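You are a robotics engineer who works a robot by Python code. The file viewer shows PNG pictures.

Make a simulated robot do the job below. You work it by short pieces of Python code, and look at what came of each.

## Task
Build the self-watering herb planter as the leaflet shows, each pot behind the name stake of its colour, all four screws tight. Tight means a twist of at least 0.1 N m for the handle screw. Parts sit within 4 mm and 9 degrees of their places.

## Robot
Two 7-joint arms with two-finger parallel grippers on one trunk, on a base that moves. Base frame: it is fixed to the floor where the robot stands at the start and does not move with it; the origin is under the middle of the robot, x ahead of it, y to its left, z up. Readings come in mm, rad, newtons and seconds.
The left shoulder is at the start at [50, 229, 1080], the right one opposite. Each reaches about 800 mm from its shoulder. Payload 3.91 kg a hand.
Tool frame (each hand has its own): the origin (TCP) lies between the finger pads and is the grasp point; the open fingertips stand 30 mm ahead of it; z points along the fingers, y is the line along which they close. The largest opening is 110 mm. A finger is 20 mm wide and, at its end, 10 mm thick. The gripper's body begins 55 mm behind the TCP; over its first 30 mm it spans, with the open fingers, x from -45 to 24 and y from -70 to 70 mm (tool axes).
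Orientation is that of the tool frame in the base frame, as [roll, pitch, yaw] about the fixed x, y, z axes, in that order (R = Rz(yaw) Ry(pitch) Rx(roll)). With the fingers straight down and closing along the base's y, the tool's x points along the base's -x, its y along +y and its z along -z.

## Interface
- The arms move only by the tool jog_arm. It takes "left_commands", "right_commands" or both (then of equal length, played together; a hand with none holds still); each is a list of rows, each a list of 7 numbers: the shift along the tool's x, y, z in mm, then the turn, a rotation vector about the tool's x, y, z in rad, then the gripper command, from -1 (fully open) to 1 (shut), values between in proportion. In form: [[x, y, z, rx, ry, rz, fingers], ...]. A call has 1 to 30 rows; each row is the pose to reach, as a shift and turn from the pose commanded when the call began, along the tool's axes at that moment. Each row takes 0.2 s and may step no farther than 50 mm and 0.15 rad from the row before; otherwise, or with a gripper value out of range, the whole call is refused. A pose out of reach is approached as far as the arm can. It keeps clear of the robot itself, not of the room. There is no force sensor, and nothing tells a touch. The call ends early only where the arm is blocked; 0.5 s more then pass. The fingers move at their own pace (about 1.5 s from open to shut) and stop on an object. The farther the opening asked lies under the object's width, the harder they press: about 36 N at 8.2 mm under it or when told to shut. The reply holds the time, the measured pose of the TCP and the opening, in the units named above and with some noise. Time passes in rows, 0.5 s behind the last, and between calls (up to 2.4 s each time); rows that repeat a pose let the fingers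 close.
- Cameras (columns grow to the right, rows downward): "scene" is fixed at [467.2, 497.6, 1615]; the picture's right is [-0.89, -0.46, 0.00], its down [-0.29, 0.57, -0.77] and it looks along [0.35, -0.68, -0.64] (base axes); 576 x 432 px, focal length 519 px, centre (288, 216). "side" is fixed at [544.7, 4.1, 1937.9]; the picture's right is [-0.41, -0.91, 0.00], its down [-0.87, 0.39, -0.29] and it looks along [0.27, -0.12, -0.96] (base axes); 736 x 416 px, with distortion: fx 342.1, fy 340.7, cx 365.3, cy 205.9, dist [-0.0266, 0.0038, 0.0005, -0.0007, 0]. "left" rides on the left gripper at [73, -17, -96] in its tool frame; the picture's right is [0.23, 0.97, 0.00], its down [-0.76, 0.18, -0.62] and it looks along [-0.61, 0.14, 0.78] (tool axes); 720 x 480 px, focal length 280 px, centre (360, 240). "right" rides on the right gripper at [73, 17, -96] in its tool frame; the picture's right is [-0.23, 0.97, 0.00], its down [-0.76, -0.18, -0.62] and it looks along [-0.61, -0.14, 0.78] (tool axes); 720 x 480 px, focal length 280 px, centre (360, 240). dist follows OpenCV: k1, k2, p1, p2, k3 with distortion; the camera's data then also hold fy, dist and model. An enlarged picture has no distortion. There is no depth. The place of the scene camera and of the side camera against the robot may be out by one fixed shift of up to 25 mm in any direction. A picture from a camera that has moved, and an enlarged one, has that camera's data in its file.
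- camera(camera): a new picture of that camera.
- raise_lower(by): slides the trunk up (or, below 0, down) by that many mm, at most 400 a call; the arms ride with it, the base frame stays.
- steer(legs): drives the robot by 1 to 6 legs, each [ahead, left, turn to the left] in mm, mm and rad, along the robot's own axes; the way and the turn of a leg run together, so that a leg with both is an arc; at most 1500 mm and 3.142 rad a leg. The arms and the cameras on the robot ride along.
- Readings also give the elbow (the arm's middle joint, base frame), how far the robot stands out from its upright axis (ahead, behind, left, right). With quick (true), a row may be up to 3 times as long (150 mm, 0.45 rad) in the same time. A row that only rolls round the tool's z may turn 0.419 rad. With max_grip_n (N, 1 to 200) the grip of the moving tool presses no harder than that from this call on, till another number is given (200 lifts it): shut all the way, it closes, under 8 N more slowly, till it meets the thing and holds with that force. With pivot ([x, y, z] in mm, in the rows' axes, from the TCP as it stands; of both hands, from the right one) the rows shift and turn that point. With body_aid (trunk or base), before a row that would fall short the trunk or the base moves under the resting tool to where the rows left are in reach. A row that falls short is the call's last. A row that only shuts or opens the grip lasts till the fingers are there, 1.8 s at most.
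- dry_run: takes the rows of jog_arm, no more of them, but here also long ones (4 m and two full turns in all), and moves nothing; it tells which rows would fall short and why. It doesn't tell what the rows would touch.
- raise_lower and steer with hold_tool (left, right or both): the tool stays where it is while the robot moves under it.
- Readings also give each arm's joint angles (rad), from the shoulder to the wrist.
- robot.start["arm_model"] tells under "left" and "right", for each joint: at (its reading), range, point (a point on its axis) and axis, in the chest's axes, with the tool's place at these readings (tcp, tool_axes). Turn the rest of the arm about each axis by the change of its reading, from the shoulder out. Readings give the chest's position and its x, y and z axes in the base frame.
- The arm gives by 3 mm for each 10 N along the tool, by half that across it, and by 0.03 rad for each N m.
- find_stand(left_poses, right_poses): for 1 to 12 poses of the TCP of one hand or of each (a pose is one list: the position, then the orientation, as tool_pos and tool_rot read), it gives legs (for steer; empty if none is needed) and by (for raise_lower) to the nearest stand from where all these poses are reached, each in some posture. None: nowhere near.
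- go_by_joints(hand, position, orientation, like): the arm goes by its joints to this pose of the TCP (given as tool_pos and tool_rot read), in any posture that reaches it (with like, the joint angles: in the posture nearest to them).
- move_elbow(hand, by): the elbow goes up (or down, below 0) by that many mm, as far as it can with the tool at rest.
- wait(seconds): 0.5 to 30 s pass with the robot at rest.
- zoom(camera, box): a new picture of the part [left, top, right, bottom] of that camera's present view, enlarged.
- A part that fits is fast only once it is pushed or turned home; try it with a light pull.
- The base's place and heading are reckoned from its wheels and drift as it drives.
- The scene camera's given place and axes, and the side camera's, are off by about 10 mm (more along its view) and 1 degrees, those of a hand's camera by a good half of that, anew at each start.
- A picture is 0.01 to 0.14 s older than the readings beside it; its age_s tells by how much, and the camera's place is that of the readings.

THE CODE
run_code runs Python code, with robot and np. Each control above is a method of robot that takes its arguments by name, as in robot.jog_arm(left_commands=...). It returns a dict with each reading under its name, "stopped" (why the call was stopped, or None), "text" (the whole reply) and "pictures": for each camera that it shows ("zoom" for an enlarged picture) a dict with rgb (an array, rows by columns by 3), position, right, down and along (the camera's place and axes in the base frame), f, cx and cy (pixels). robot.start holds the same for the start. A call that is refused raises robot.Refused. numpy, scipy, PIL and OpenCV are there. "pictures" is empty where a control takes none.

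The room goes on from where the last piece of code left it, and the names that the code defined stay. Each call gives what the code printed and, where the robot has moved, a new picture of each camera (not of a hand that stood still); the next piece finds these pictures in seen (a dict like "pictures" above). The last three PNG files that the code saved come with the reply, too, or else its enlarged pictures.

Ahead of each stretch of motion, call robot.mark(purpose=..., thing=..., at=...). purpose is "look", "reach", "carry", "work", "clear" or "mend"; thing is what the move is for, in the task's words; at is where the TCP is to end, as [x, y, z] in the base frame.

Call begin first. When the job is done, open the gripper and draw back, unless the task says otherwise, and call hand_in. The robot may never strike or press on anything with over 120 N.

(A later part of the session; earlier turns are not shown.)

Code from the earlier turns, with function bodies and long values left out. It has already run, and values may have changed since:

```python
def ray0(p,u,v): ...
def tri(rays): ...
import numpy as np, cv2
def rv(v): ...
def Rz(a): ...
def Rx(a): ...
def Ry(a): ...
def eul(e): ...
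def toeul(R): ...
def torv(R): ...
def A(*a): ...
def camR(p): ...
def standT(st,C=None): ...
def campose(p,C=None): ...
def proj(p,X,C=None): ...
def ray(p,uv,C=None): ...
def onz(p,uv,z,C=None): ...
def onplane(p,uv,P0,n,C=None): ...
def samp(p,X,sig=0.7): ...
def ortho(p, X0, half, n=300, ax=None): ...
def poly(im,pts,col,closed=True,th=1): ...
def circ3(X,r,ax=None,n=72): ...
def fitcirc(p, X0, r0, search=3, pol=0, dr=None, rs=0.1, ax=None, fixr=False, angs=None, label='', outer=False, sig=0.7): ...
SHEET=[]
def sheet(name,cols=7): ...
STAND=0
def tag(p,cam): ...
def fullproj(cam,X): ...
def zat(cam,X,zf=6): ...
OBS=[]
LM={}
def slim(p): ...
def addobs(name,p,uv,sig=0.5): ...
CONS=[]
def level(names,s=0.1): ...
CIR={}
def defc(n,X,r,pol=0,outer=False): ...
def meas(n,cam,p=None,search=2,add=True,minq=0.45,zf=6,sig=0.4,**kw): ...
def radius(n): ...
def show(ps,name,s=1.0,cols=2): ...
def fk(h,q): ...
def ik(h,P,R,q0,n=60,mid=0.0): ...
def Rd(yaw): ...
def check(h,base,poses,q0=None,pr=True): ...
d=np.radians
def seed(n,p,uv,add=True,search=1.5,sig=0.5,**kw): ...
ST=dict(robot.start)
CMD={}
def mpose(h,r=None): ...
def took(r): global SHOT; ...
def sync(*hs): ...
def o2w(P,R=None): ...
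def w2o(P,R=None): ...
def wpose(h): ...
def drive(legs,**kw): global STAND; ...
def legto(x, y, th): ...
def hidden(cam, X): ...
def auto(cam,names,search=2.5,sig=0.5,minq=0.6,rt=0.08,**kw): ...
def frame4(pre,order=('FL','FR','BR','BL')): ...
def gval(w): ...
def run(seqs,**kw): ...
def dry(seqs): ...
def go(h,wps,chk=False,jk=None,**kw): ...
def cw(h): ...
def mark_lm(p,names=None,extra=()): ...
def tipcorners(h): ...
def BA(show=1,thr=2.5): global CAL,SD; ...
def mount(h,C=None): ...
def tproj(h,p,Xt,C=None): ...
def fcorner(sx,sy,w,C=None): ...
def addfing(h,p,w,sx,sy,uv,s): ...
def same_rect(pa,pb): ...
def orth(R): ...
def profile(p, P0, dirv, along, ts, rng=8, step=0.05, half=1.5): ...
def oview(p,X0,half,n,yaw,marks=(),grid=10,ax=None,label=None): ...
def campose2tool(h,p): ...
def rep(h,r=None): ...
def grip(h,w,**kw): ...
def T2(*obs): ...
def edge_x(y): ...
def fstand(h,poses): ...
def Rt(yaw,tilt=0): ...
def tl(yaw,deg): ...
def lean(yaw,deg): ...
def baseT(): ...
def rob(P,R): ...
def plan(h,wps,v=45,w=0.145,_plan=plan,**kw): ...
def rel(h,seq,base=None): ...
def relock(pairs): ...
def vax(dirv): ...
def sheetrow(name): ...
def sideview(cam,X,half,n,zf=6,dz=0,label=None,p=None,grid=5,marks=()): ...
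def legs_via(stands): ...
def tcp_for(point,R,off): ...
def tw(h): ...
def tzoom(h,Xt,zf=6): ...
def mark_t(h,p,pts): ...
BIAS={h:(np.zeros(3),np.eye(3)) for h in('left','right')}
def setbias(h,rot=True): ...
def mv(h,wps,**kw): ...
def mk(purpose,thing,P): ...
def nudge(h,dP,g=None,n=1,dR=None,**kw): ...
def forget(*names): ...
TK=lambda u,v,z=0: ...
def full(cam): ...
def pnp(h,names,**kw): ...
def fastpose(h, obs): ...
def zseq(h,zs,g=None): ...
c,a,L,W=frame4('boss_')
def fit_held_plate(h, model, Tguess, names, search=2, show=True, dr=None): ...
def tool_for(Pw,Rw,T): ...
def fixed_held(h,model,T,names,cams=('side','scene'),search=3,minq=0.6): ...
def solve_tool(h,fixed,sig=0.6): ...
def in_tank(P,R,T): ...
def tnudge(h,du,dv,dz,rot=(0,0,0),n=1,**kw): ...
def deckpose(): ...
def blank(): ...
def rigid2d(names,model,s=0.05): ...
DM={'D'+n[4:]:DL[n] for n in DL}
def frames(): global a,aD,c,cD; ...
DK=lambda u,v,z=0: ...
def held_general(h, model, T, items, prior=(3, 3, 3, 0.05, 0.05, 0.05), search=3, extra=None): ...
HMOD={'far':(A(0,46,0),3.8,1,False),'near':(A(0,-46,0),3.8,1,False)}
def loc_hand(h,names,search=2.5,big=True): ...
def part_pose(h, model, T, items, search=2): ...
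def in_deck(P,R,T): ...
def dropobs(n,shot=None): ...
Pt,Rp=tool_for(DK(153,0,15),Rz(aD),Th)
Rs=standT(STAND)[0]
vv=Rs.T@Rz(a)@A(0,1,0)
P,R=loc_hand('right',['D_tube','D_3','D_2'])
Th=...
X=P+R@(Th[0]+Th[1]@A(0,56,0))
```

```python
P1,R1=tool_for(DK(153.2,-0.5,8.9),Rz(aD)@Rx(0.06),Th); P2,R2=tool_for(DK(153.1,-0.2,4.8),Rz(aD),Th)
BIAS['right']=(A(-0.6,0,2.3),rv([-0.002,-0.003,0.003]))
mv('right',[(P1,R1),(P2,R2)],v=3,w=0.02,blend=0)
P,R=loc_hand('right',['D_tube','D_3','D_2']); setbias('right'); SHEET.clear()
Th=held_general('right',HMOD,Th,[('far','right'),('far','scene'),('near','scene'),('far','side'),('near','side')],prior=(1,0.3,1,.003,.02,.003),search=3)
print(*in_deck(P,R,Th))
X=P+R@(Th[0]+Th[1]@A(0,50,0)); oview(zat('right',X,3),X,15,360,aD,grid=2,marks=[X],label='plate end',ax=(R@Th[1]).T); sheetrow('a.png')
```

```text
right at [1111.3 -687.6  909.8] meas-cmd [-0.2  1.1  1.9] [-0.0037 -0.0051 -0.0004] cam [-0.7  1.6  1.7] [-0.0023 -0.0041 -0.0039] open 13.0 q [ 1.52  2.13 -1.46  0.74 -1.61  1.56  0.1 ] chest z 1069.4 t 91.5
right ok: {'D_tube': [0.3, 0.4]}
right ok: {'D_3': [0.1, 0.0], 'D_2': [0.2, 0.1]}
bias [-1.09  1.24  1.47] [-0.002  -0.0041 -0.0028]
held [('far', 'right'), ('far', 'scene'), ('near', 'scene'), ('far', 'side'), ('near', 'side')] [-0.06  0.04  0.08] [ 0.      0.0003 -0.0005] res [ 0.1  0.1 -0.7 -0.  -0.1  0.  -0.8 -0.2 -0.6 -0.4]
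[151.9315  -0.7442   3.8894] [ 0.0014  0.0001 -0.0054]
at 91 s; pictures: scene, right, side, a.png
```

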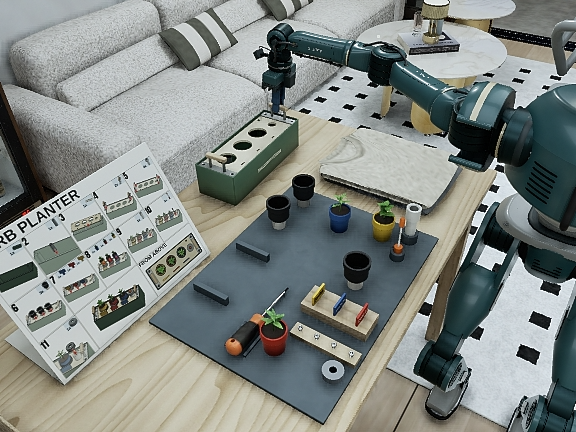

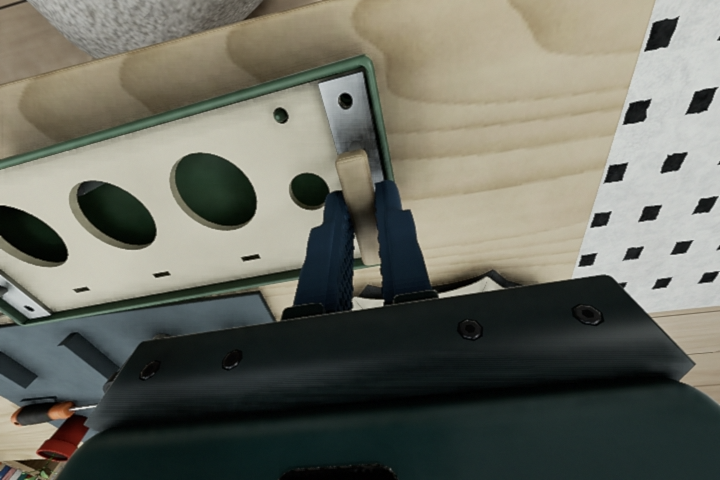

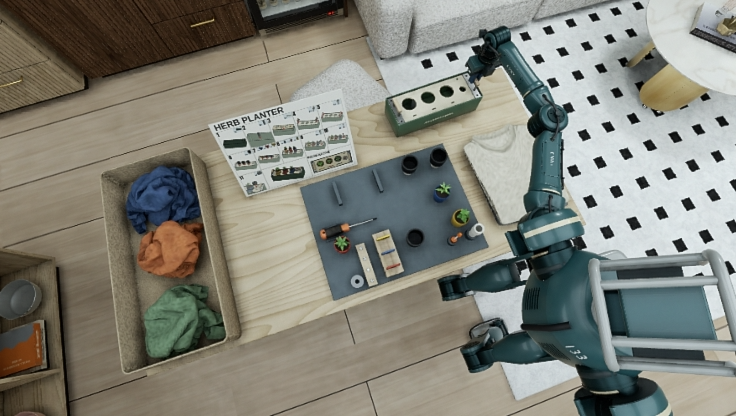

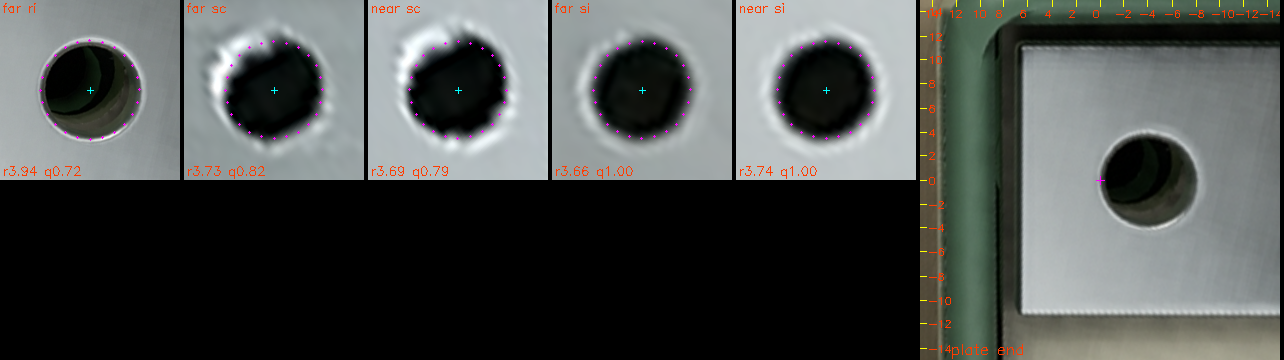

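```python
tnudge('right',0.9,0.7,0.3,(0,0,0.001),n=2)
P,R=loc_hand('right',['D_tube','D_3','D_2']); P,R=part_pose('right',HMOD,Th,[('far','scene'),('near','scene'),('far','side'),('near','side')]); print(*in_deck(P,R,Th)); setbias('right')
SHEET.clear()
X=DK(153,46,0); oview(zat('right',X,6),X,8,360,aD,grid=2,marks=[X,circ3(X,3.95)],label='deck plane'); sheet('a.png')
```

```text
right at [1112.1 -689.6  909.8] meas-cmd [-0.1 -0.   1.6] [-0.0015 -0.0033 -0.0012] cam [-1.1  0.7  2.6] [-0.001  -0.0007 -0.0034] open 13.0 q [ 1.52  2.12 -1.45  0.71 -1.61  1.57  0.09] chest z 1069.4 t 92.1
right ok: {'D_tube': [-0.4, 0.1]}
right ok: {'D_3': [0.0, 0.0], 'D_2': [0.0, 0.0]}
solve_tool [ 0.3 -0.1 -0.4  0.4 -0.2 -0.3] res [ 0.1 -0.3 -0.2 -0.  -0.2  0.2 -0.9 -0.1 -0.2  0.1 -0.6 -0.6 -0.1 -0.6]
[153.2514   0.0742   4.984 ] [-0.0018  0.0014 -0.0053]
bias [-0.82  0.72  2.27] [-0.0005 -0.001  -0.0038]
at 92 s; pictures: scene, side, a.png
```

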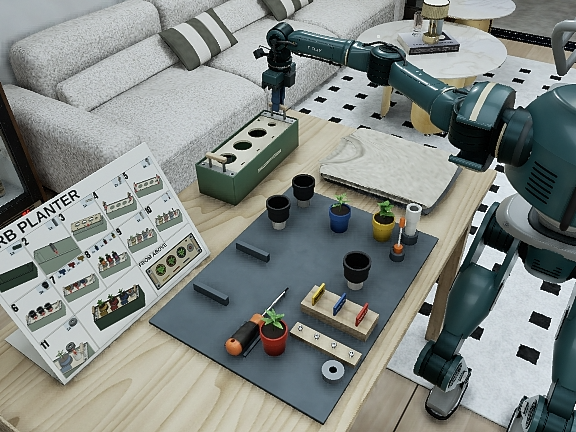

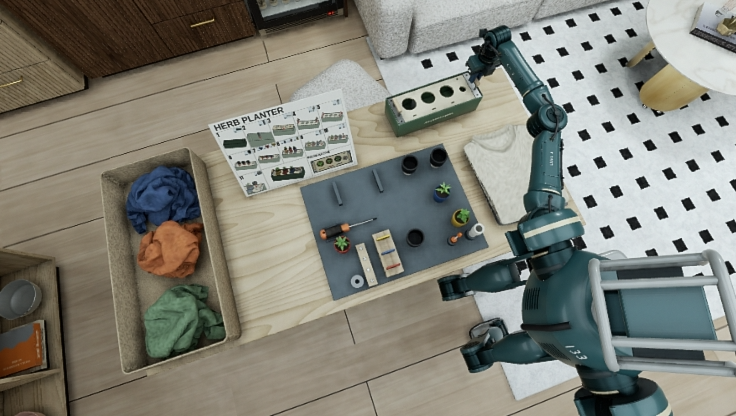

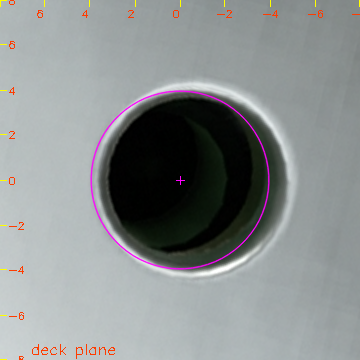

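```python
P,R=CMD['right']; run({'right':[(P+A(0,0,-1.5),R,1.0),(P+A(0,0,-1.5),R,gval(26))]})
if ST['right_opening']<22: grip('right',26)
P,R=cw('right'); mk('clear','handle',P+A(0,0,60))
for k in (1,2,3,4): print(LM['scr%d'%k]); CIR['scr%d'%k]['r']=4.35
def screw_grasp(n,deg,off):
    R=lean(-183,deg); return tcp_for(LM[n]+A(0,0,-5),R,(off,0,28.3)),R
Pg,Rg=screw_grasp('scr1',6,0); BIAS['right']=(A(-1.3,0.5,1.3),rv([-0.002,0,0.002]))
mk('reach','screw',Pg)
r=mv('right',[(P+A(0,0,60),None),(P+A(-120,150,75),None),(Pg+A(20,-40,130),Rg,gval(22)),(Pg+A(0,0,30),Rg)],chk=True,blend=55,vend=(20,14))
P,R=loc_hand('right',['scr1','scr2','scr3','scr4','cap'],search=3); setbias('right')
for k,(u,v) in (('BR',(153,46)),('FR',(153,-46))): defc('H_'+k,DK(u,v,4),3.8,1,False)
o=auto('side',['H_BR','H_FR','D_tube'],search=1.5,sig=0.5); o=auto('scene',['H_BR','H_FR','D_tube'],search=1.5,sig=0.7)
sheet('a.png',8)
```

```text
right at [1113.9 -690.1  908.4] meas-cmd [ 1.7 -0.5  1.7] [-0.0014 -0.0023  0.0058] cam [-0.6  1.6  1.8] [-0.0008 -0.0028  0.0052] open 26.3 q [ 1.52  2.12 -1.46  0.71 -1.61  1.56  0.08] chest z 1069.4 t 92.8
[731.5727 -66.4171 790.3366]
[693.8193 -62.6031 790.3378]
[656.0742 -58.8965 790.3374]
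[618.2645 -55.1507 790.3459]
dry: every row is in reach
right at [728.7 -66.5 842.5] meas-cmd [-1.3  0.2  0.3] [-0.0014  0.005  -0.0018] cam [-1.5  1.5  1.1] [-0.0003  0.0047 -0.0021] open 22.0 q [ 1.28  0.97 -1.27  1.54 -1.82  1.66  2.03] chest z 1069.2 t 97.7
right ok: {'scr1': [-0.3, -0.2], 'scr2': [-0.5, -0.3], 'scr3': [-0.7, -0.3]}
bias [-1.37  1.81  0.53] [-0.0003  0.0044 -0.0024]
side ok: {'H_BR': [-0.3, -0.5], 'H_FR': [-0.3, -0.0], 'D_tube': [-0.1, -0.4]}
scene ok: {'H_BR': [-0.3, -0.2], 'H_FR': [-0.2, 0.2], 'D_tube': [-0.1, -0.3]}
at 98 s; pictures: scene, right, side, a.png
```

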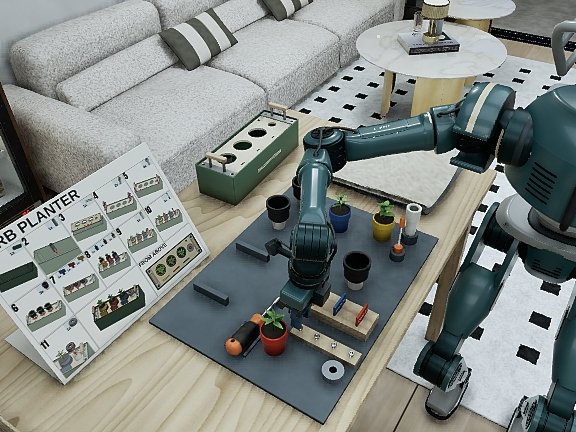

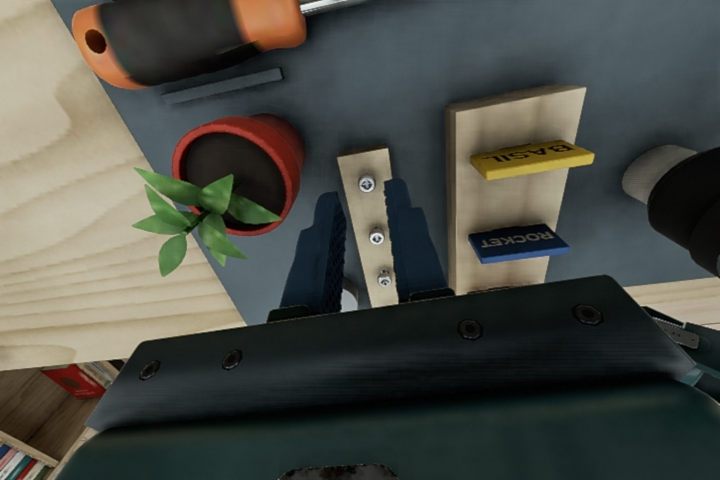

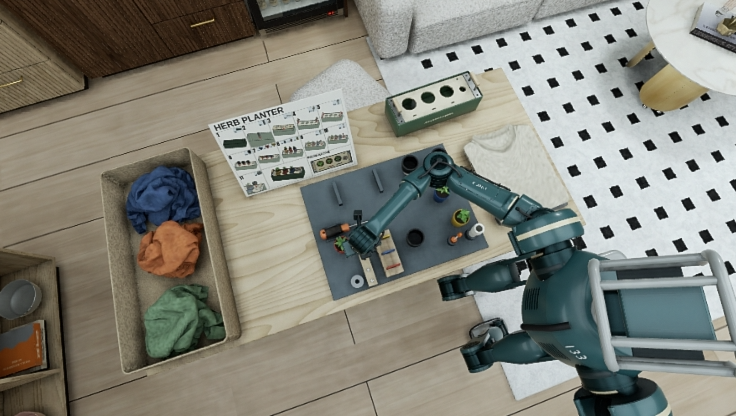

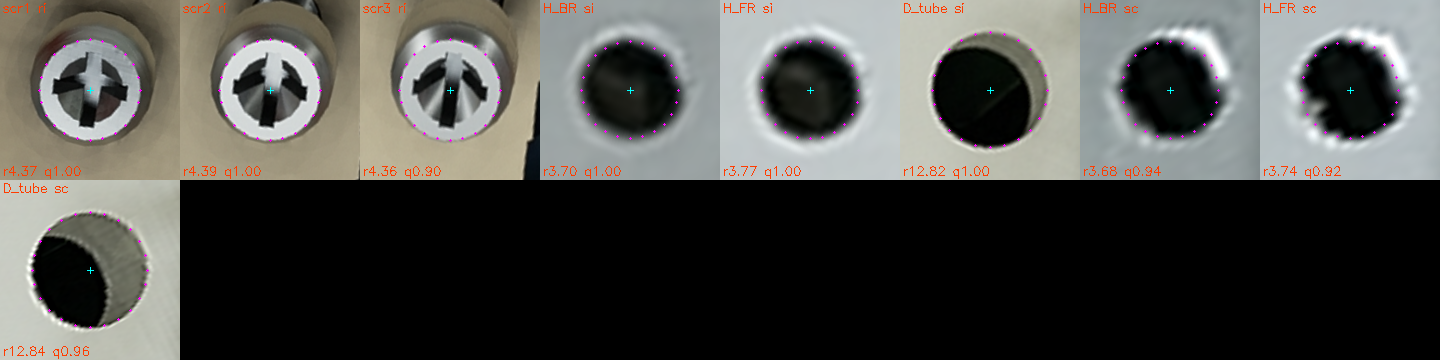

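```python
dropobs('D_tube') if 0 else None
OBS[:]=OBS[:-6]+[o for o in OBS[-6:] if o['n']!='D_tube']
def newdeck(pre,old):
    global DN_
    for n in ('1','2','3','tube'):
        defc(pre+n,LM[old+n],CIR[old+n]['r'],1,True); DM[pre+n]=DM[old+n]
    ns=[pre+n for n in ('1','2','3','tube')]
    for cam in ('side','scene'):
        auto(cam,ns[3:],search=1,sig=0.4); auto(cam,ns[:3],search=0,dr=1.2,sig=0.4)
    rigid2d(ns,DM); CONS.append(([pre+'1','D_h_FL'],lambda p,q:A(p[2]-q[2])/0.05))
newdeck('E_','D_'); SHEET.clear()
for k in ('BL','FL','BR','FR'): CONS.append((['H_'+k,'D_h_FL'],lambda p,q:A(p[2]-q[2]-4)/0.05))
BA(); frames()
def deckframe(pre):
    ns=[pre+n for n in ('1','2','3','tube')]; Mm=np.array([DM[n] for n in ns]); Q=np.array([LM[n] for n in ns]); m0=Mm.mean(0); q0=Q.mean(0); Mm=Mm-m0; Q=Q-q0
    th=np.arctan2((Mm[:,0]*Q[:,1]-Mm[:,1]*Q[:,0]).sum(),(Mm[:,:2]*Q[:,:2]).sum()); return q0-Rz(th)@m0,th
cE,aE=deckframe('E_'); print('deck in tank',Rz(-a)@(cE-c),aE-a)
for k in ('BL','FL','BR','FR'): print(k,Rz(-a)@(LM['H_'+k]-LM['boss_'+k]))
setbias('right')
# pots
def T2b(p1,uv1,p2,uv2): return tri([ray(p1,A(*uv1)),ray(p2,A(*uv2))])
for nm,o1,o2 in (('potR',('s1',500,587),('c1',592,600)),('potB',('s1',1035,305),('c1',835,165)),('potY',('s1',1137,440),('c1',995,193))):
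    X,e=T2(o1,o2); print(nm,X,e); defc(nm,X,26.5,0)
    sideview('scene',X,(65,40),320,5,-5,nm,grid=10)
sheetrow('a.png')
```

```text
side ok: {'E_tube': [-0.1, -0.4]}
side ok: {'E_1': [-0.2, -0.4], 'E_2': [-0.2, -0.2], 'E_3': [-0.2, -0.2]}
scene ok: {'E_tube': [-0.1, -0.3]}
scene ok: {'E_1': [-0.2, -0.2], 'E_2': [-0.1, -0.3], 'E_3': [-0.1, -0.3]}
BA obs 243 cost 95.2 rms 0.4 outl []
deck in tank [-0.1371 -0.1297  7.0537] -0.001187984623994165
BL [-0.1217 -0.7954 11.0465]
FL [ 0.1624 -0.6403 11.0657]
BR [ 0.08   -0.4906 11.0527]
FR [-0.5426 -0.4926 11.0384]
bias [-1.38  1.84  0.75] [-0.0003  0.0045 -0.0023]
potR [761.792  -13.2719 827.2298] 0.23244019733222515
potB [ 789.2294 -399.3967  824.3424] 0.5796900713945305
potY [ 683.2967 -413.8688  828.3411] 0.5003284782497348
at 98 s; pictures: a.png
```

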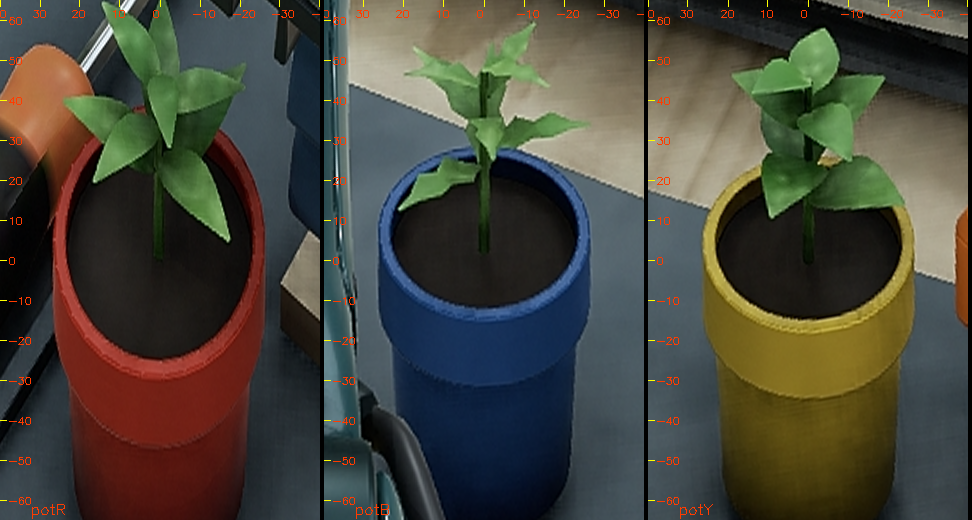

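```python
cD,aD=cE,aE
Pg,Rg=screw_grasp('scr1',15,-4.5); BIAS['right']=(A(-1.3,1.0,1.0),rv([-0.001,0.002,0.0]))
mv('right',[(Pg+A(0,0,12),Rg),(Pg+A(0,0,0.7),Rg)],v=14,w=0.05,vend=(8,4),blend=5)
def screwpos(n,others):
    P,R=loc_hand('right',others,search=3); setbias('right'); t=R.T@(LM[n]+A(0,0,-5)-P); print('head underside in tool',t); return P,R,t
P,R,t=screwpos('scr1',['scr1','scr2','scr3'])
pz=tzoom('right',A(-4,0,24),4); mark_t('right',pz,[('%+d%+d'%(sx,sy),fcorner(sx,sy,ST['right_opening'])) for sx in(1,-1) for sy in(1,-1)])
sheetrow('a.png')
```

```text
right at [728.  -66.3 814.3] meas-cmd [-1.9  0.9  0.7] [-0.     -0.0011  0.0008] cam [-2.7  0.6  1.9] [-0.0014 -0.001   0.0007] open 22.0 q [ 1.26  0.93 -1.35  1.57 -1.98  1.68  2.11] chest z 1069.2 t 99.4
right ok: {'scr2': [-0.1, -0.2]}
bias [-2.6   0.83  1.87] [-0.0013 -0.0011  0.0007]
head underside in tool [-3.7597 -0.2363 30.1362]
at 99 s; pictures: scene, right, side, a.png
```

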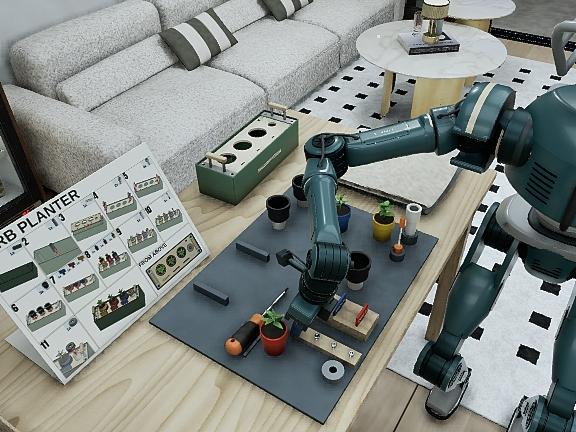

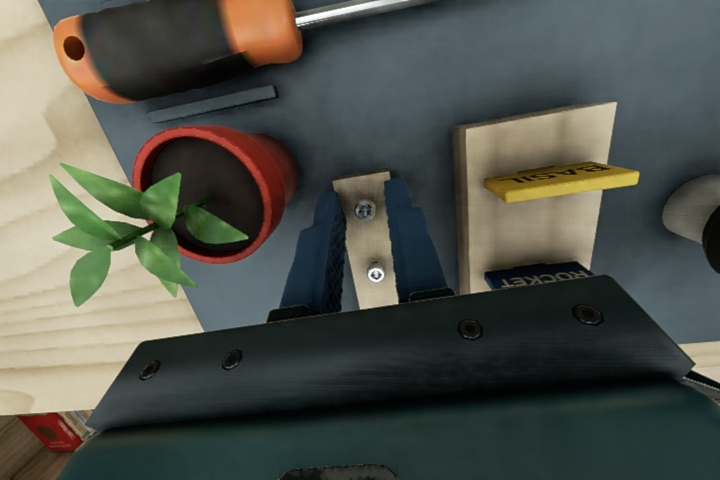

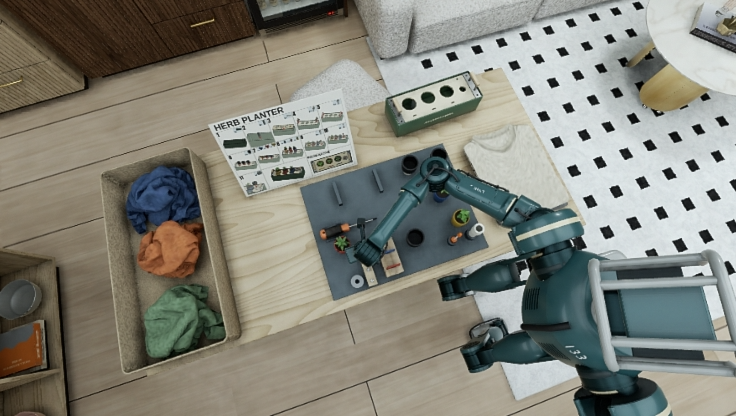

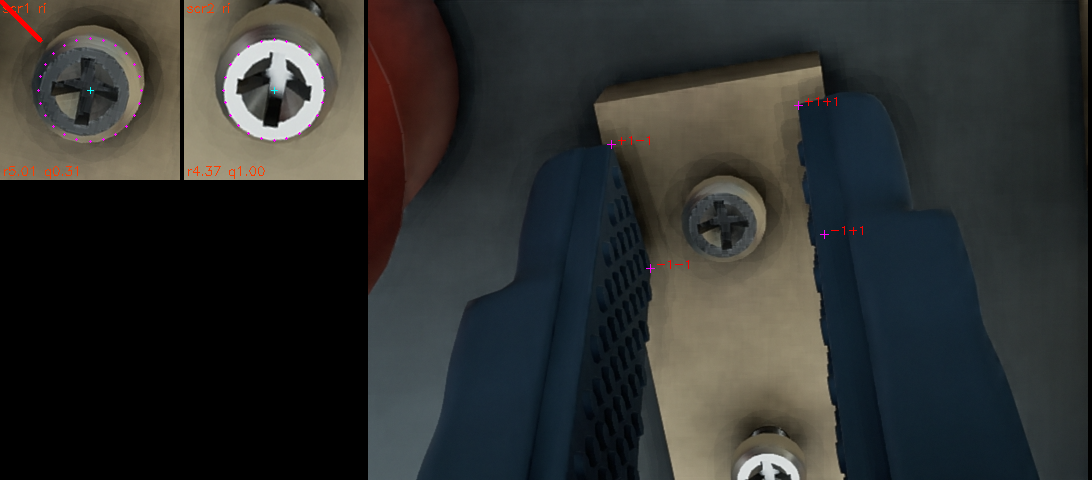

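```python
def fit_head(p,X,ax=None,search=1.5,label='head'):
    best=None
    for pol in (1,-1):
        f=fitcirc(p,X,4.37,search=search,pol=pol,fixr=True,dr=0.25,ax=ax,label=label); im=SHEET.pop()
        if best is None or f['q']>best[0]['q']: best=(f,im)
    SHEET.append(best[1]); return best[0]
def add_head(n,h='right',search=1.5):
    p=zat(h,LM[n],6); f=fit_head(p,LM[n],search=search,label=n)
    if f['q']>0.55: addobs(n,p,f['uv'],0.8)
    return f
f=add_head('scr1'); P,R=fastpose('right',None); setbias('right'); t=R.T@(LM['scr1']+A(0,0,-5)-P); print(t)
dP=R@(t-A(-4.5,0,28.3)); print(dP)
s=nudge('right',dP*A(0.7,1,1),g=gval(16)); s.append((s[-1][0],s[-1][1],1.0))
run({'right':s},max_grip_n=200)
P,R=loc_hand('right',['scr2']); setbias('right')
X=LM['scr1']; p=zat('right',X,6); f=fit_head(p,X); print(f['c']-X,R.T@(f['c']-P))
pz=tzoom('right',A(-4,0,24),4); mark_t('right',pz,[])
sheetrow('a.png')
```

```text
bias [-2.66  0.76  1.77] [-0.0013 -0.0011  0.0002]
[-3.6741 -0.318  30.0592]
[ 1.2726  0.2518 -1.4816]
right at [730.4 -66.  813.3] meas-cmd [-0.4  0.9  1.2] [-0.     -0.0011  0.0018] cam [-2.8  0.7  2.1] [ 0.0003 -0.0022  0.0014] open 9.7 q [ 1.26  0.92 -1.35  1.57 -1.99  1.67  2.11] chest z 1069.2 t 100.0
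right ok: {}
bias [-2.8   0.67  2.07] [ 0.0004 -0.0022  0.0014]
[-0.2642  0.0339  0.    ] [-3.049  -0.0857 23.8288]
at 100 s; pictures: scene, right, side, a.png
```

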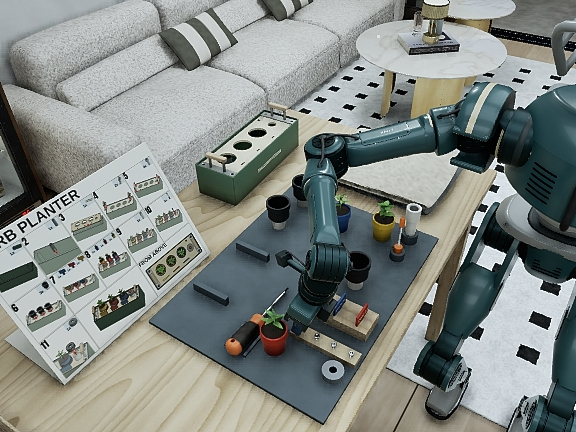

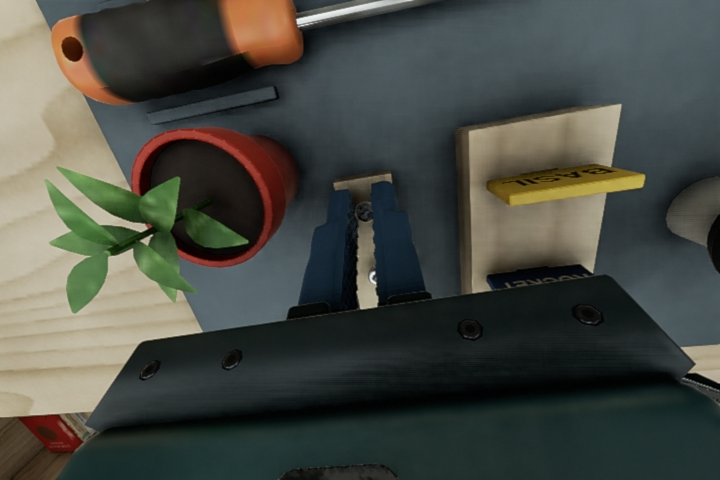

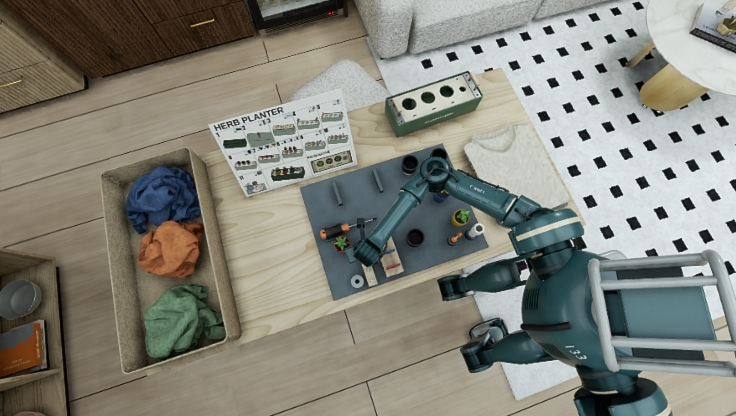

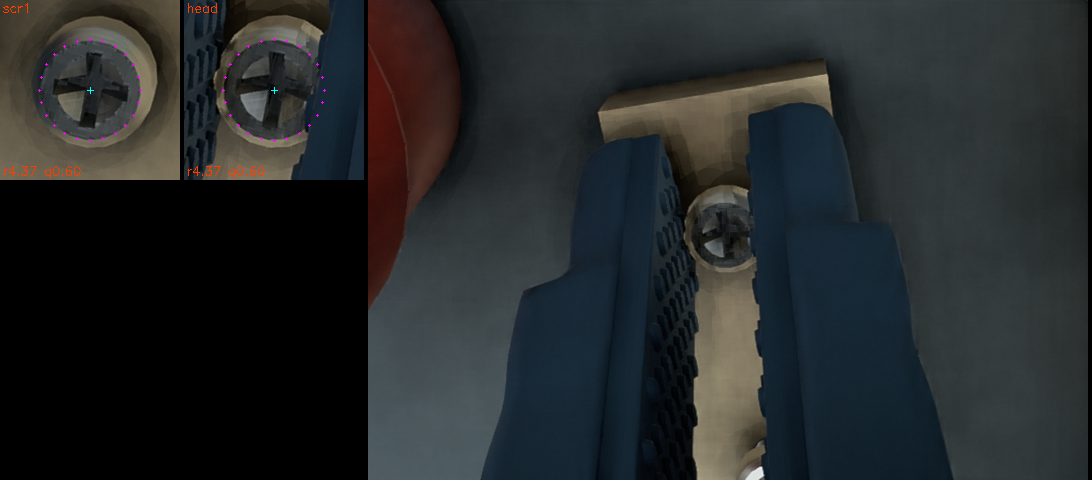

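```python
SC=dict(top=R.T@(f['c']-P),ax=R.T@A(0,0,-1)); forget('scr1')
def hole(k):   # aim point on the plate's top, between the plate's hole and the boss's axis
    X=0.5*(LM['H_'+k]+LM['boss_'+k]); X[2]=LM['H_'+k][2]; return X
Rp=Rz(aD+np.pi/2-d(-3))@R
BIAS['right']=(A(-1.3,1.0,1.2),BIAS['right'][1])
Pc,Rc=cw('right'); Pt=tcp_for(hole('FL')+A(0,0,33),Rp,SC['top'])
mk('carry','screw',Pt-A(0,0,20))
s=nudge('right',(0,0,15),n=3); run({'right':s})
sideview('scene',tw('right')[0]+tw('right')[1]@SC['top'],(20,14),280,8,-12,'lifted')
r=mv('right',[(P+A(0,0,125),R),(Pt+A(-35,10,50),Rp),(Pt+A(0,0,22),Rp),(Pt,Rp)],chk=True,blend=45,vend=(15,8))
P,R=loc_hand('right',['E_1','E_2','H_BL']); setbias('right')
SHEET[:]=SHEET[:1]
T=P+R@SC['top']; p=zat('right',T,6); f=fit_head(p,T); print(f['c']-T)
sideview('scene',T,(25,14),250,8,-14,'scene',marks=[T,T+21*R@SC['ax'],hole('FL')])
sideview('side',T,(40,14),160,8,-14,'side',marks=[T,T+21*R@SC['ax'],hole('FL')])
oview(p,T+21*R@SC['ax'],12,360,aD,grid=2,marks=[T+21*R@SC['ax']])
sheetrow('a.png')
```

```text
right at [730.3 -66.5 829.7] meas-cmd [-0.5  0.4  2.6] [-0.     -0.0011  0.0018] cam [-1.5  2.3  3.1] [-0.0016 -0.0008 -0.0005] open 9.7 q [ 1.28  0.93 -1.34  1.58 -1.97  1.71  2.1 ] chest z 1069.2 t 101.0
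dry: every row is in reach
right at [1080.1 -384.   908.8] meas-cmd [-0.1 -2.1  0.8] [-0.     -0.0011  0.0022] cam [0.2 0.4 1. ] [ 0.0001 -0.0023  0.0016] open 9.7 q [ 1.42  1.87 -1.43  1.36 -1.75  1.44  0.99] chest z 1074.2 t 104.8
right ok: {'H_BL': [1.3, 1.0]}
right ok: {'E_1': [-0.2, 0.2], 'E_2': [-0.2, 0.3]}
bias [-0.92 -0.65  0.83] [-0.0008 -0.0017  0.0033]
[1.3999 0.4796 0.    ]
at 105 s; pictures: scene, right, side, a.png
```

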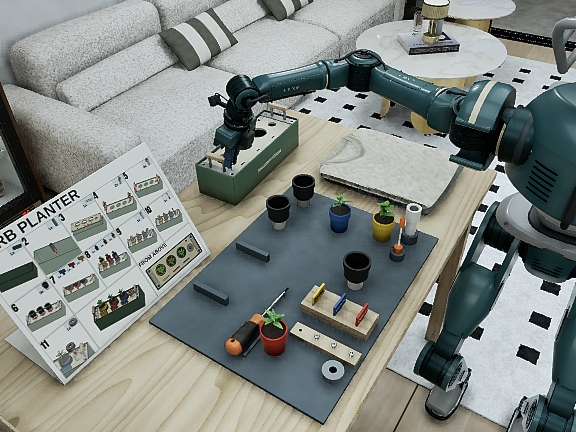

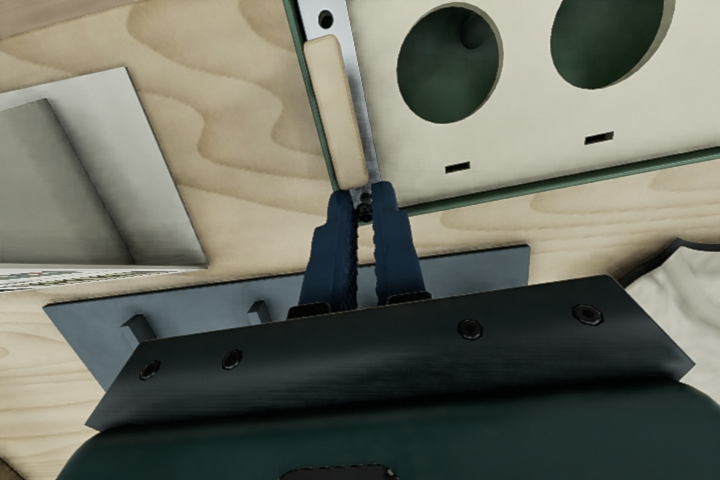

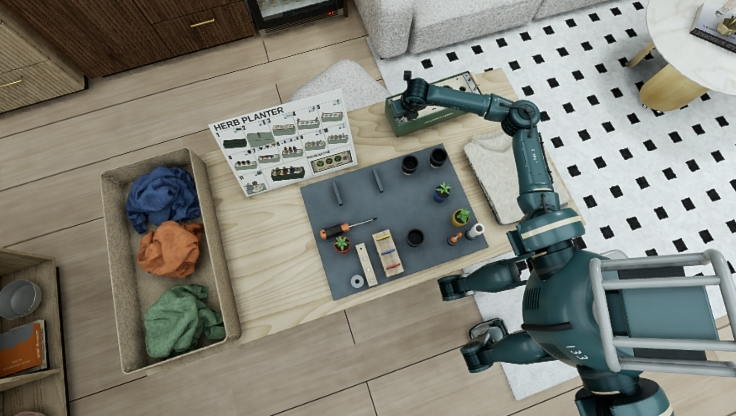

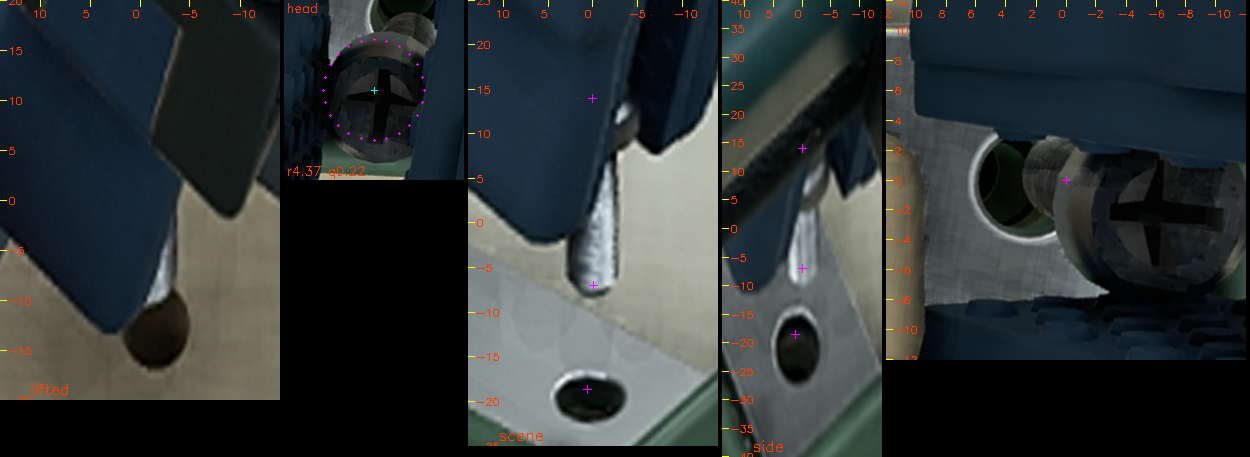

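```python
SL=20.7
def tip_err(k):
    P,R=tw('right'); t=P+R@(SC['top']+SL*SC['ax']); e=Rz(-a)@(t-hole(k)); print('tip - hole (u,v,z)',np.round(e,2)); return e
def look_screw(k):
    P,R=tw('right'); T=P+R@SC['top']; t=T+SL*R@SC['ax']; SHEET.clear()
    sideview('scene',hole(k),(16,12),280,8,6,'scene',marks=[t,hole(k)],grid=2)
    sideview('side',hole(k),(24,12),200,8,6,'side',marks=[t,hole(k)],grid=4)
    p=zat('right',t,6); oview(p,t,10,340,aD,grid=2,marks=[t,circ3(t,2.9)],label='tip plane'); sheetrow('a.png')
e=tip_err('FL')
tnudge('right',-0.8*e[0],-0.8*e[1],-(e[2]-2),n=3)
P,R=loc_hand('right',['E_1','E_2','H_BL']); setbias('right'); e=tip_err('FL'); look_screw('FL')
```

```text
tip - hole (u,v,z) [ 1.67  0.44 11.92]
right at [1079.8 -381.7  897. ] meas-cmd [-0.1 -1.1 -1. ] [-0.     -0.0011  0.0012] cam [-1.  -0.9 -0.6] [ 0.0009 -0.003   0.001 ] open 9.7 q [ 1.42  1.87 -1.45  1.36 -1.74  1.4   1.  ] chest z 1074.3 t 105.7
right ok: {'H_BL': [-0.4, -0.5]}
right ok: {'E_1': [0.0, 0.5], 'E_2': [0.1, 1.1]}
bias [-0.98 -0.67  0.56] [ 0.0002 -0.0028  0.0027]
tip - hole (u,v,z) [0.32 0.08 1.74]
at 106 s; pictures: scene, right, side, a.png
```

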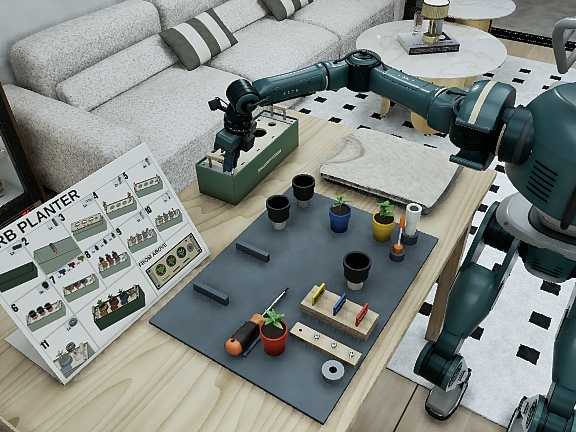

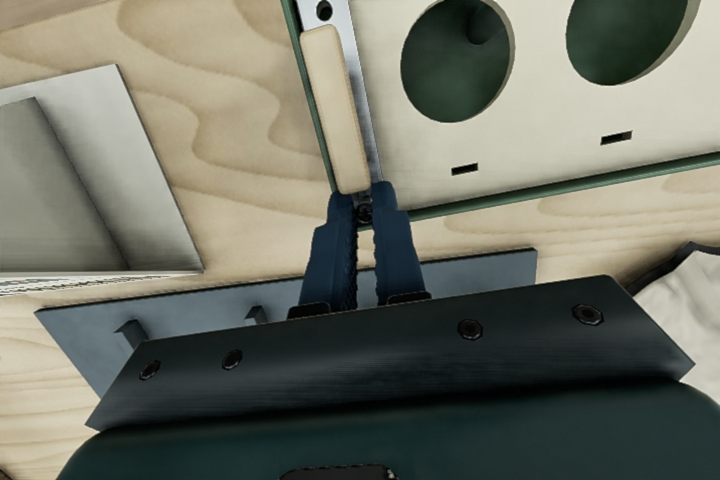

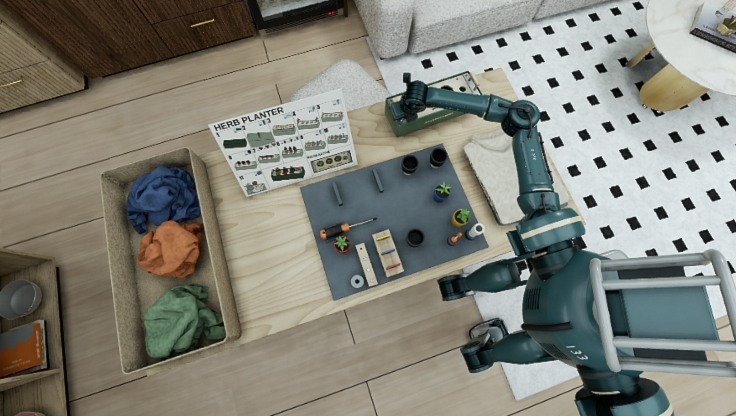

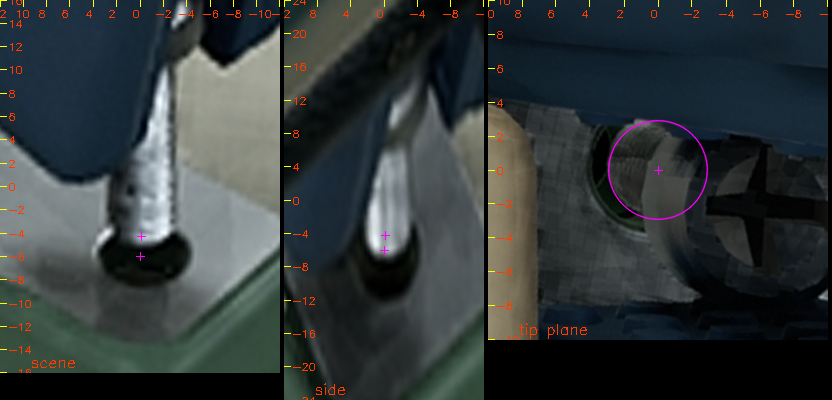

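```python
tnudge('right',-0.1,0,-9.0,n=3)
P,R=loc_hand('right',['E_1','E_2']); e=tip_err('FL'); SHEET.clear()
sideview('scene',hole('FL'),(16,12),280,8,6,'held',grid=2)
if e[2]<-5.5:
    grip('right',18)
    sideview('scene',hole('FL'),(16,12),280,8,6,'released',grid=2)
    p=zat('right',hole('FL'),6); oview(p,hole('FL')+A(0,0,10),10,340,aD,grid=2,marks=[hole('FL')+A(0,0,10)])
sheetrow('a.png')
```

```text
right at [1081.1 -379.8  890.7] meas-cmd [1.2 0.7 1.7] [-0.     -0.0011  0.0022] cam [-1.4  0.7  2.4] [-0.0003 -0.0016 -0.0006] open 9.7 q [ 1.41  1.87 -1.47  1.36 -1.74  1.38  1.01] chest z 1074.3 t 106.6
right ok: {'E_1': [-0.2, 0.0]}
tip - hole (u,v,z) [-1.07 -0.19 -5.41]
at 107 s; pictures: scene, right, side, a.png
```

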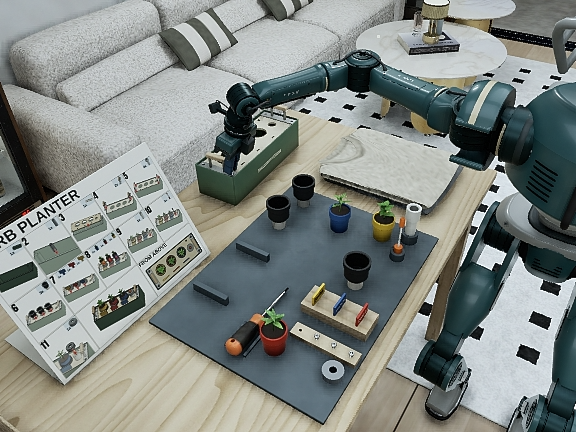

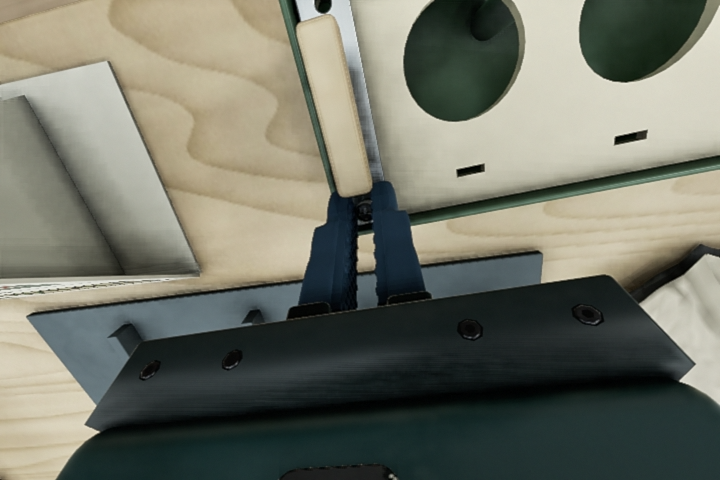

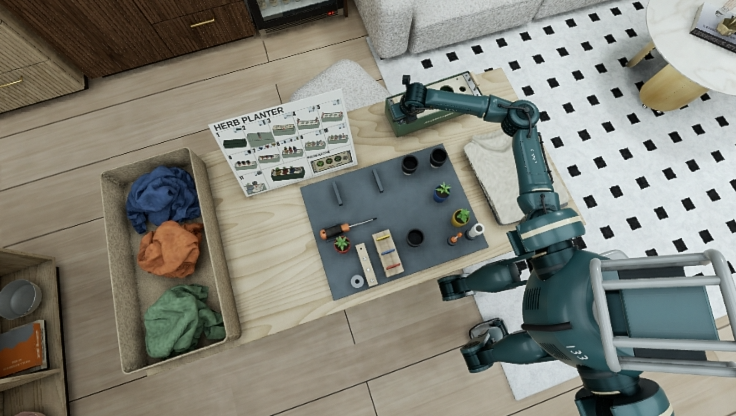

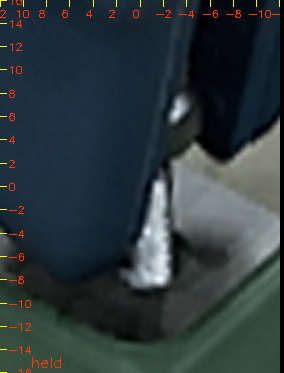

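```python
s=nudge('right',Rz(a)@A(0.5,0,-1.2)); s.append((s[-1][0],s[-1][1],gval(18))); s.append(s[-1])
run({'right':s})
P,R=loc_hand('right',['E_1']); SHEET.clear()
sideview('scene',hole('FL'),(16,12),280,8,6,'released',grid=2)
p=zat('right',hole('FL'),6); oview(p,hole('FL')+A(0,0,10),10,340,aD,grid=2,marks=[hole('FL')+A(0,0,10)])
sheetrow('a.png')
```

```text
right at [1080.9 -380.   888.4] meas-cmd [1.  1.  0.6] [-0.     -0.0011  0.0022] cam [-0.4  1.   0.8] [ 0.0007 -0.0013  0.0014] open 17.9 q [ 1.41  1.87 -1.48  1.36 -1.74  1.37  1.01] chest z 1074.3 t 107.5
right ok: {'E_1': [0.1, 0.1]}
at 108 s; pictures: scene, right, side, a.png
```

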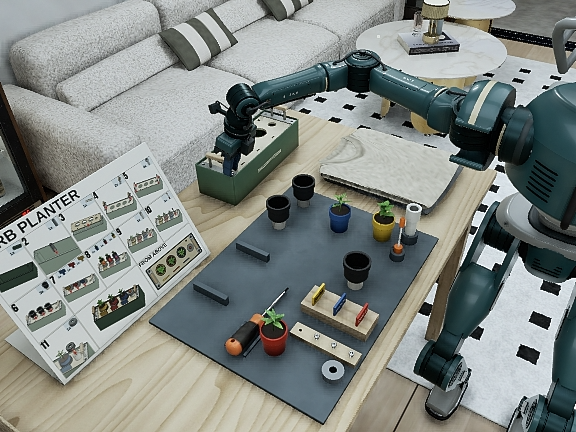

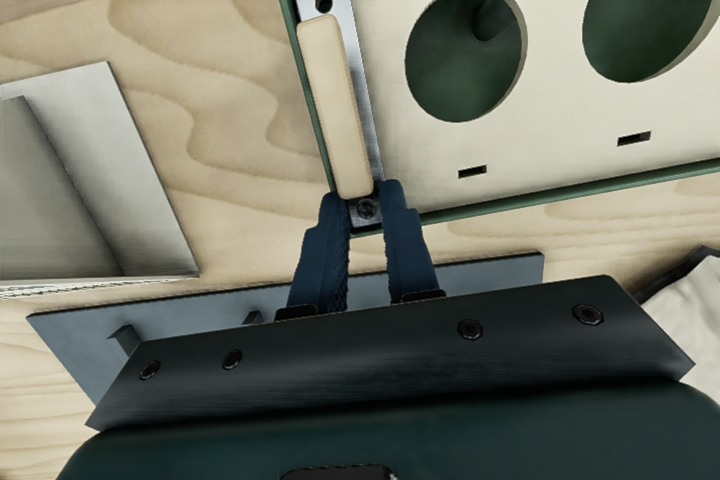

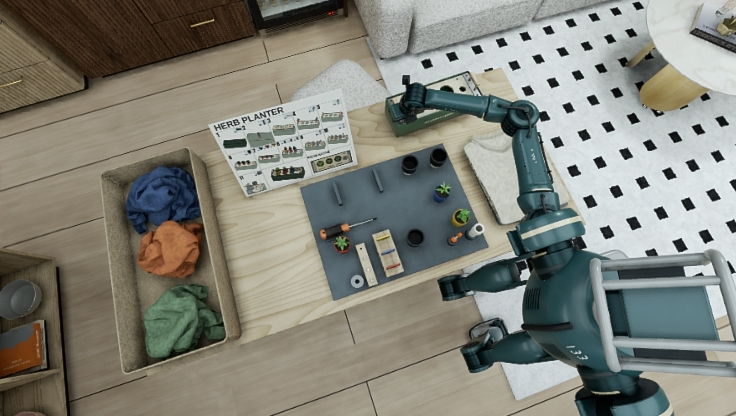

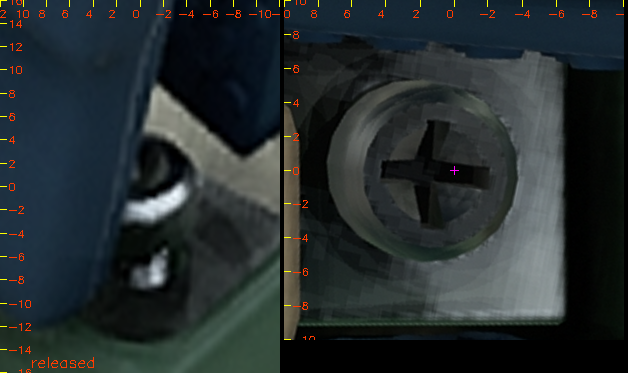

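```python
for k in ('BL','BR'):
  for deg in (10,12,14):
    Rk=lean(np.degrees(aD)-90,deg); Pk=tcp_for(hole(k)+A(0,0,8),Rk,(-6,0,28.3))+A(1.3,0,-1)
    s=plan('right',[(cw('right')[0]+A(0,0,60),None),(Pk+A(0,0,50),Rk),(Pk,Rk)])
    print(k,deg,end=' '); dry({'right':s})
    Pb,tb=baseT(); q,e,mg,el=ik('right',Rz(-tb)@(Pk-Pb-A(0,0,1074)),Rz(-tb)@Rk,ST['right_joint angles']); print(np.round(q,2),round(e,1))
blank()
```

```text
BL 10 dry: every row is in reach
[ 1.55  1.31 -1.4   0.13 -1.77  1.42  0.31] 1.0
BL 12 dry: every row is in reach
[ 1.47  1.45 -1.41  0.42 -1.73  1.4   0.47] 0.0
BL 14 dry: every row is in reach
[ 1.45  1.51 -1.43  0.55 -1.72  1.37  0.54] 0.0
BR 10 dry: every row is in reach
[ 1.53  1.77 -1.71  0.05 -1.35  1.4  -0.24] 5.2
BR 12 dry: every row is in reach
[ 1.53  1.92 -1.61  0.34 -1.47  1.35 -0.09] 0.0
BR 14 dry: every row is in reach
[ 1.53  2.   -1.61  0.5  -1.49  1.3  -0.01] 0.0
at 108 s; pictures: scene, side, z.png
```

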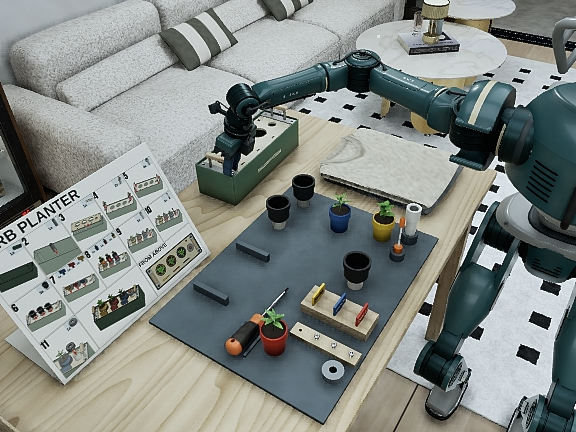

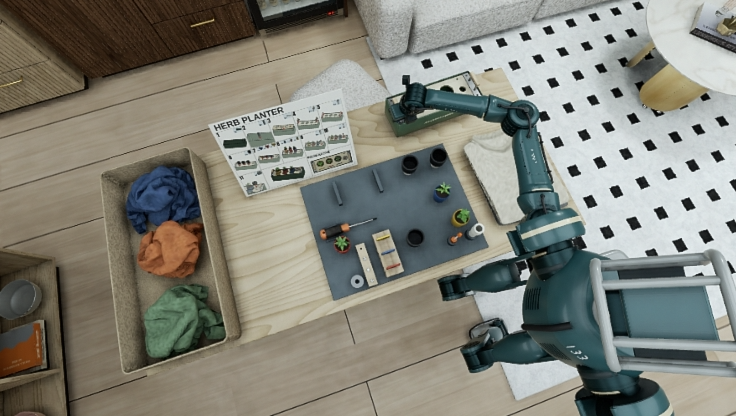

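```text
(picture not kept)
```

```python
def heads(names):
    P,R=tw('right')
    for n in names:
        if not hidden('right',LM[n]): add_head(n,search=3)
    P,R=fastpose('right',None); setbias('right'); return P,R
def fetch_screw(n,others,deg=14,off=-6,back=(0,0)):
    global SC
    P,R=cw('right'); mk('clear','screw',P+A(0,0,60))
    Pg,Rg=screw_grasp(n,deg,off); BIAS['right']=(A(-2.0,0.8,1.5),rv([-0.001,0,0.001]))
    mk('reach','screw',Pg)
    up=P+A(back[0],back[1],52)
    r=mv('right',[(up,None),(up+A(-110,120,25),None),(Pg+A(15,-40,125),Rg,gval(22)),(Pg+A(0,0,40),Rg),(Pg+A(0,0,2),Rg)],chk=True,blend=50,vend=(15,7))
    SHEET.clear(); P,R=heads([n]+others); t=R.T@(LM[n]+A(0,0,-5)-P); print('head underside in tool',t)
    dP=R@(t-A(off,0,28.3)); print(dP)
    if np.abs(dP).max()>5: return
    s=nudge('right',dP*A(0.8,0.9,1),g=gval(16)); s.append((s[-1][0],s[-1][1],1.0)); run({'right':s})
    P,R=tw('right'); X=LM[n]; p=zat('right',X,6); f=fit_head(p,X,search=2.5); forget(n)
    # depth from the known height, sideways from the picture
    SC=dict(top=R.T@(f['c']-P),ax=R.T@A(0,0,-1)); print('head top in tool',SC['top'],f['q'])
    sheet('a.png')
fetch_screw('scr2',['scr3','scr4'],back=(-8,0))
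```

```text
dry: every row is in reach
right at [697.2 -63.2 813.8] meas-cmd [ 2.5  0.1 -1. ] [ 0.0002  0.0004 -0.0002] cam [-0.1 -0.1 -0.2] [ 0.0003 -0.0009  0.0001] open 21.6 q [ 1.32  0.88 -1.44  1.6  -1.93  1.65  2.2 ] chest z 1071.4 t 111.5
bias [-0.11 -0.11 -0.16] [ 0.0004 -0.0009  0.0001]
head underside in tool [-7.987  -0.7716 28.1556]
[-1.9188  0.8753 -0.3411]
right at [693.6 -63.7 813.7] meas-cmd [ 0.4 -1.1 -0.8] [ 0.0002  0.0004 -0.0002] cam [-0.2 -1.1  0.5] [-0.0002  0.0005 -0.0005] open 9.8 q [ 1.32  0.88 -1.44  1.6  -1.93  1.66  2.2 ] chest z 1071.4 t 112.1
head top in tool [-4.8953  0.0568 24.1369] 0.3888888888888889
at 112 s; pictures: scene, right, side, a.png
```

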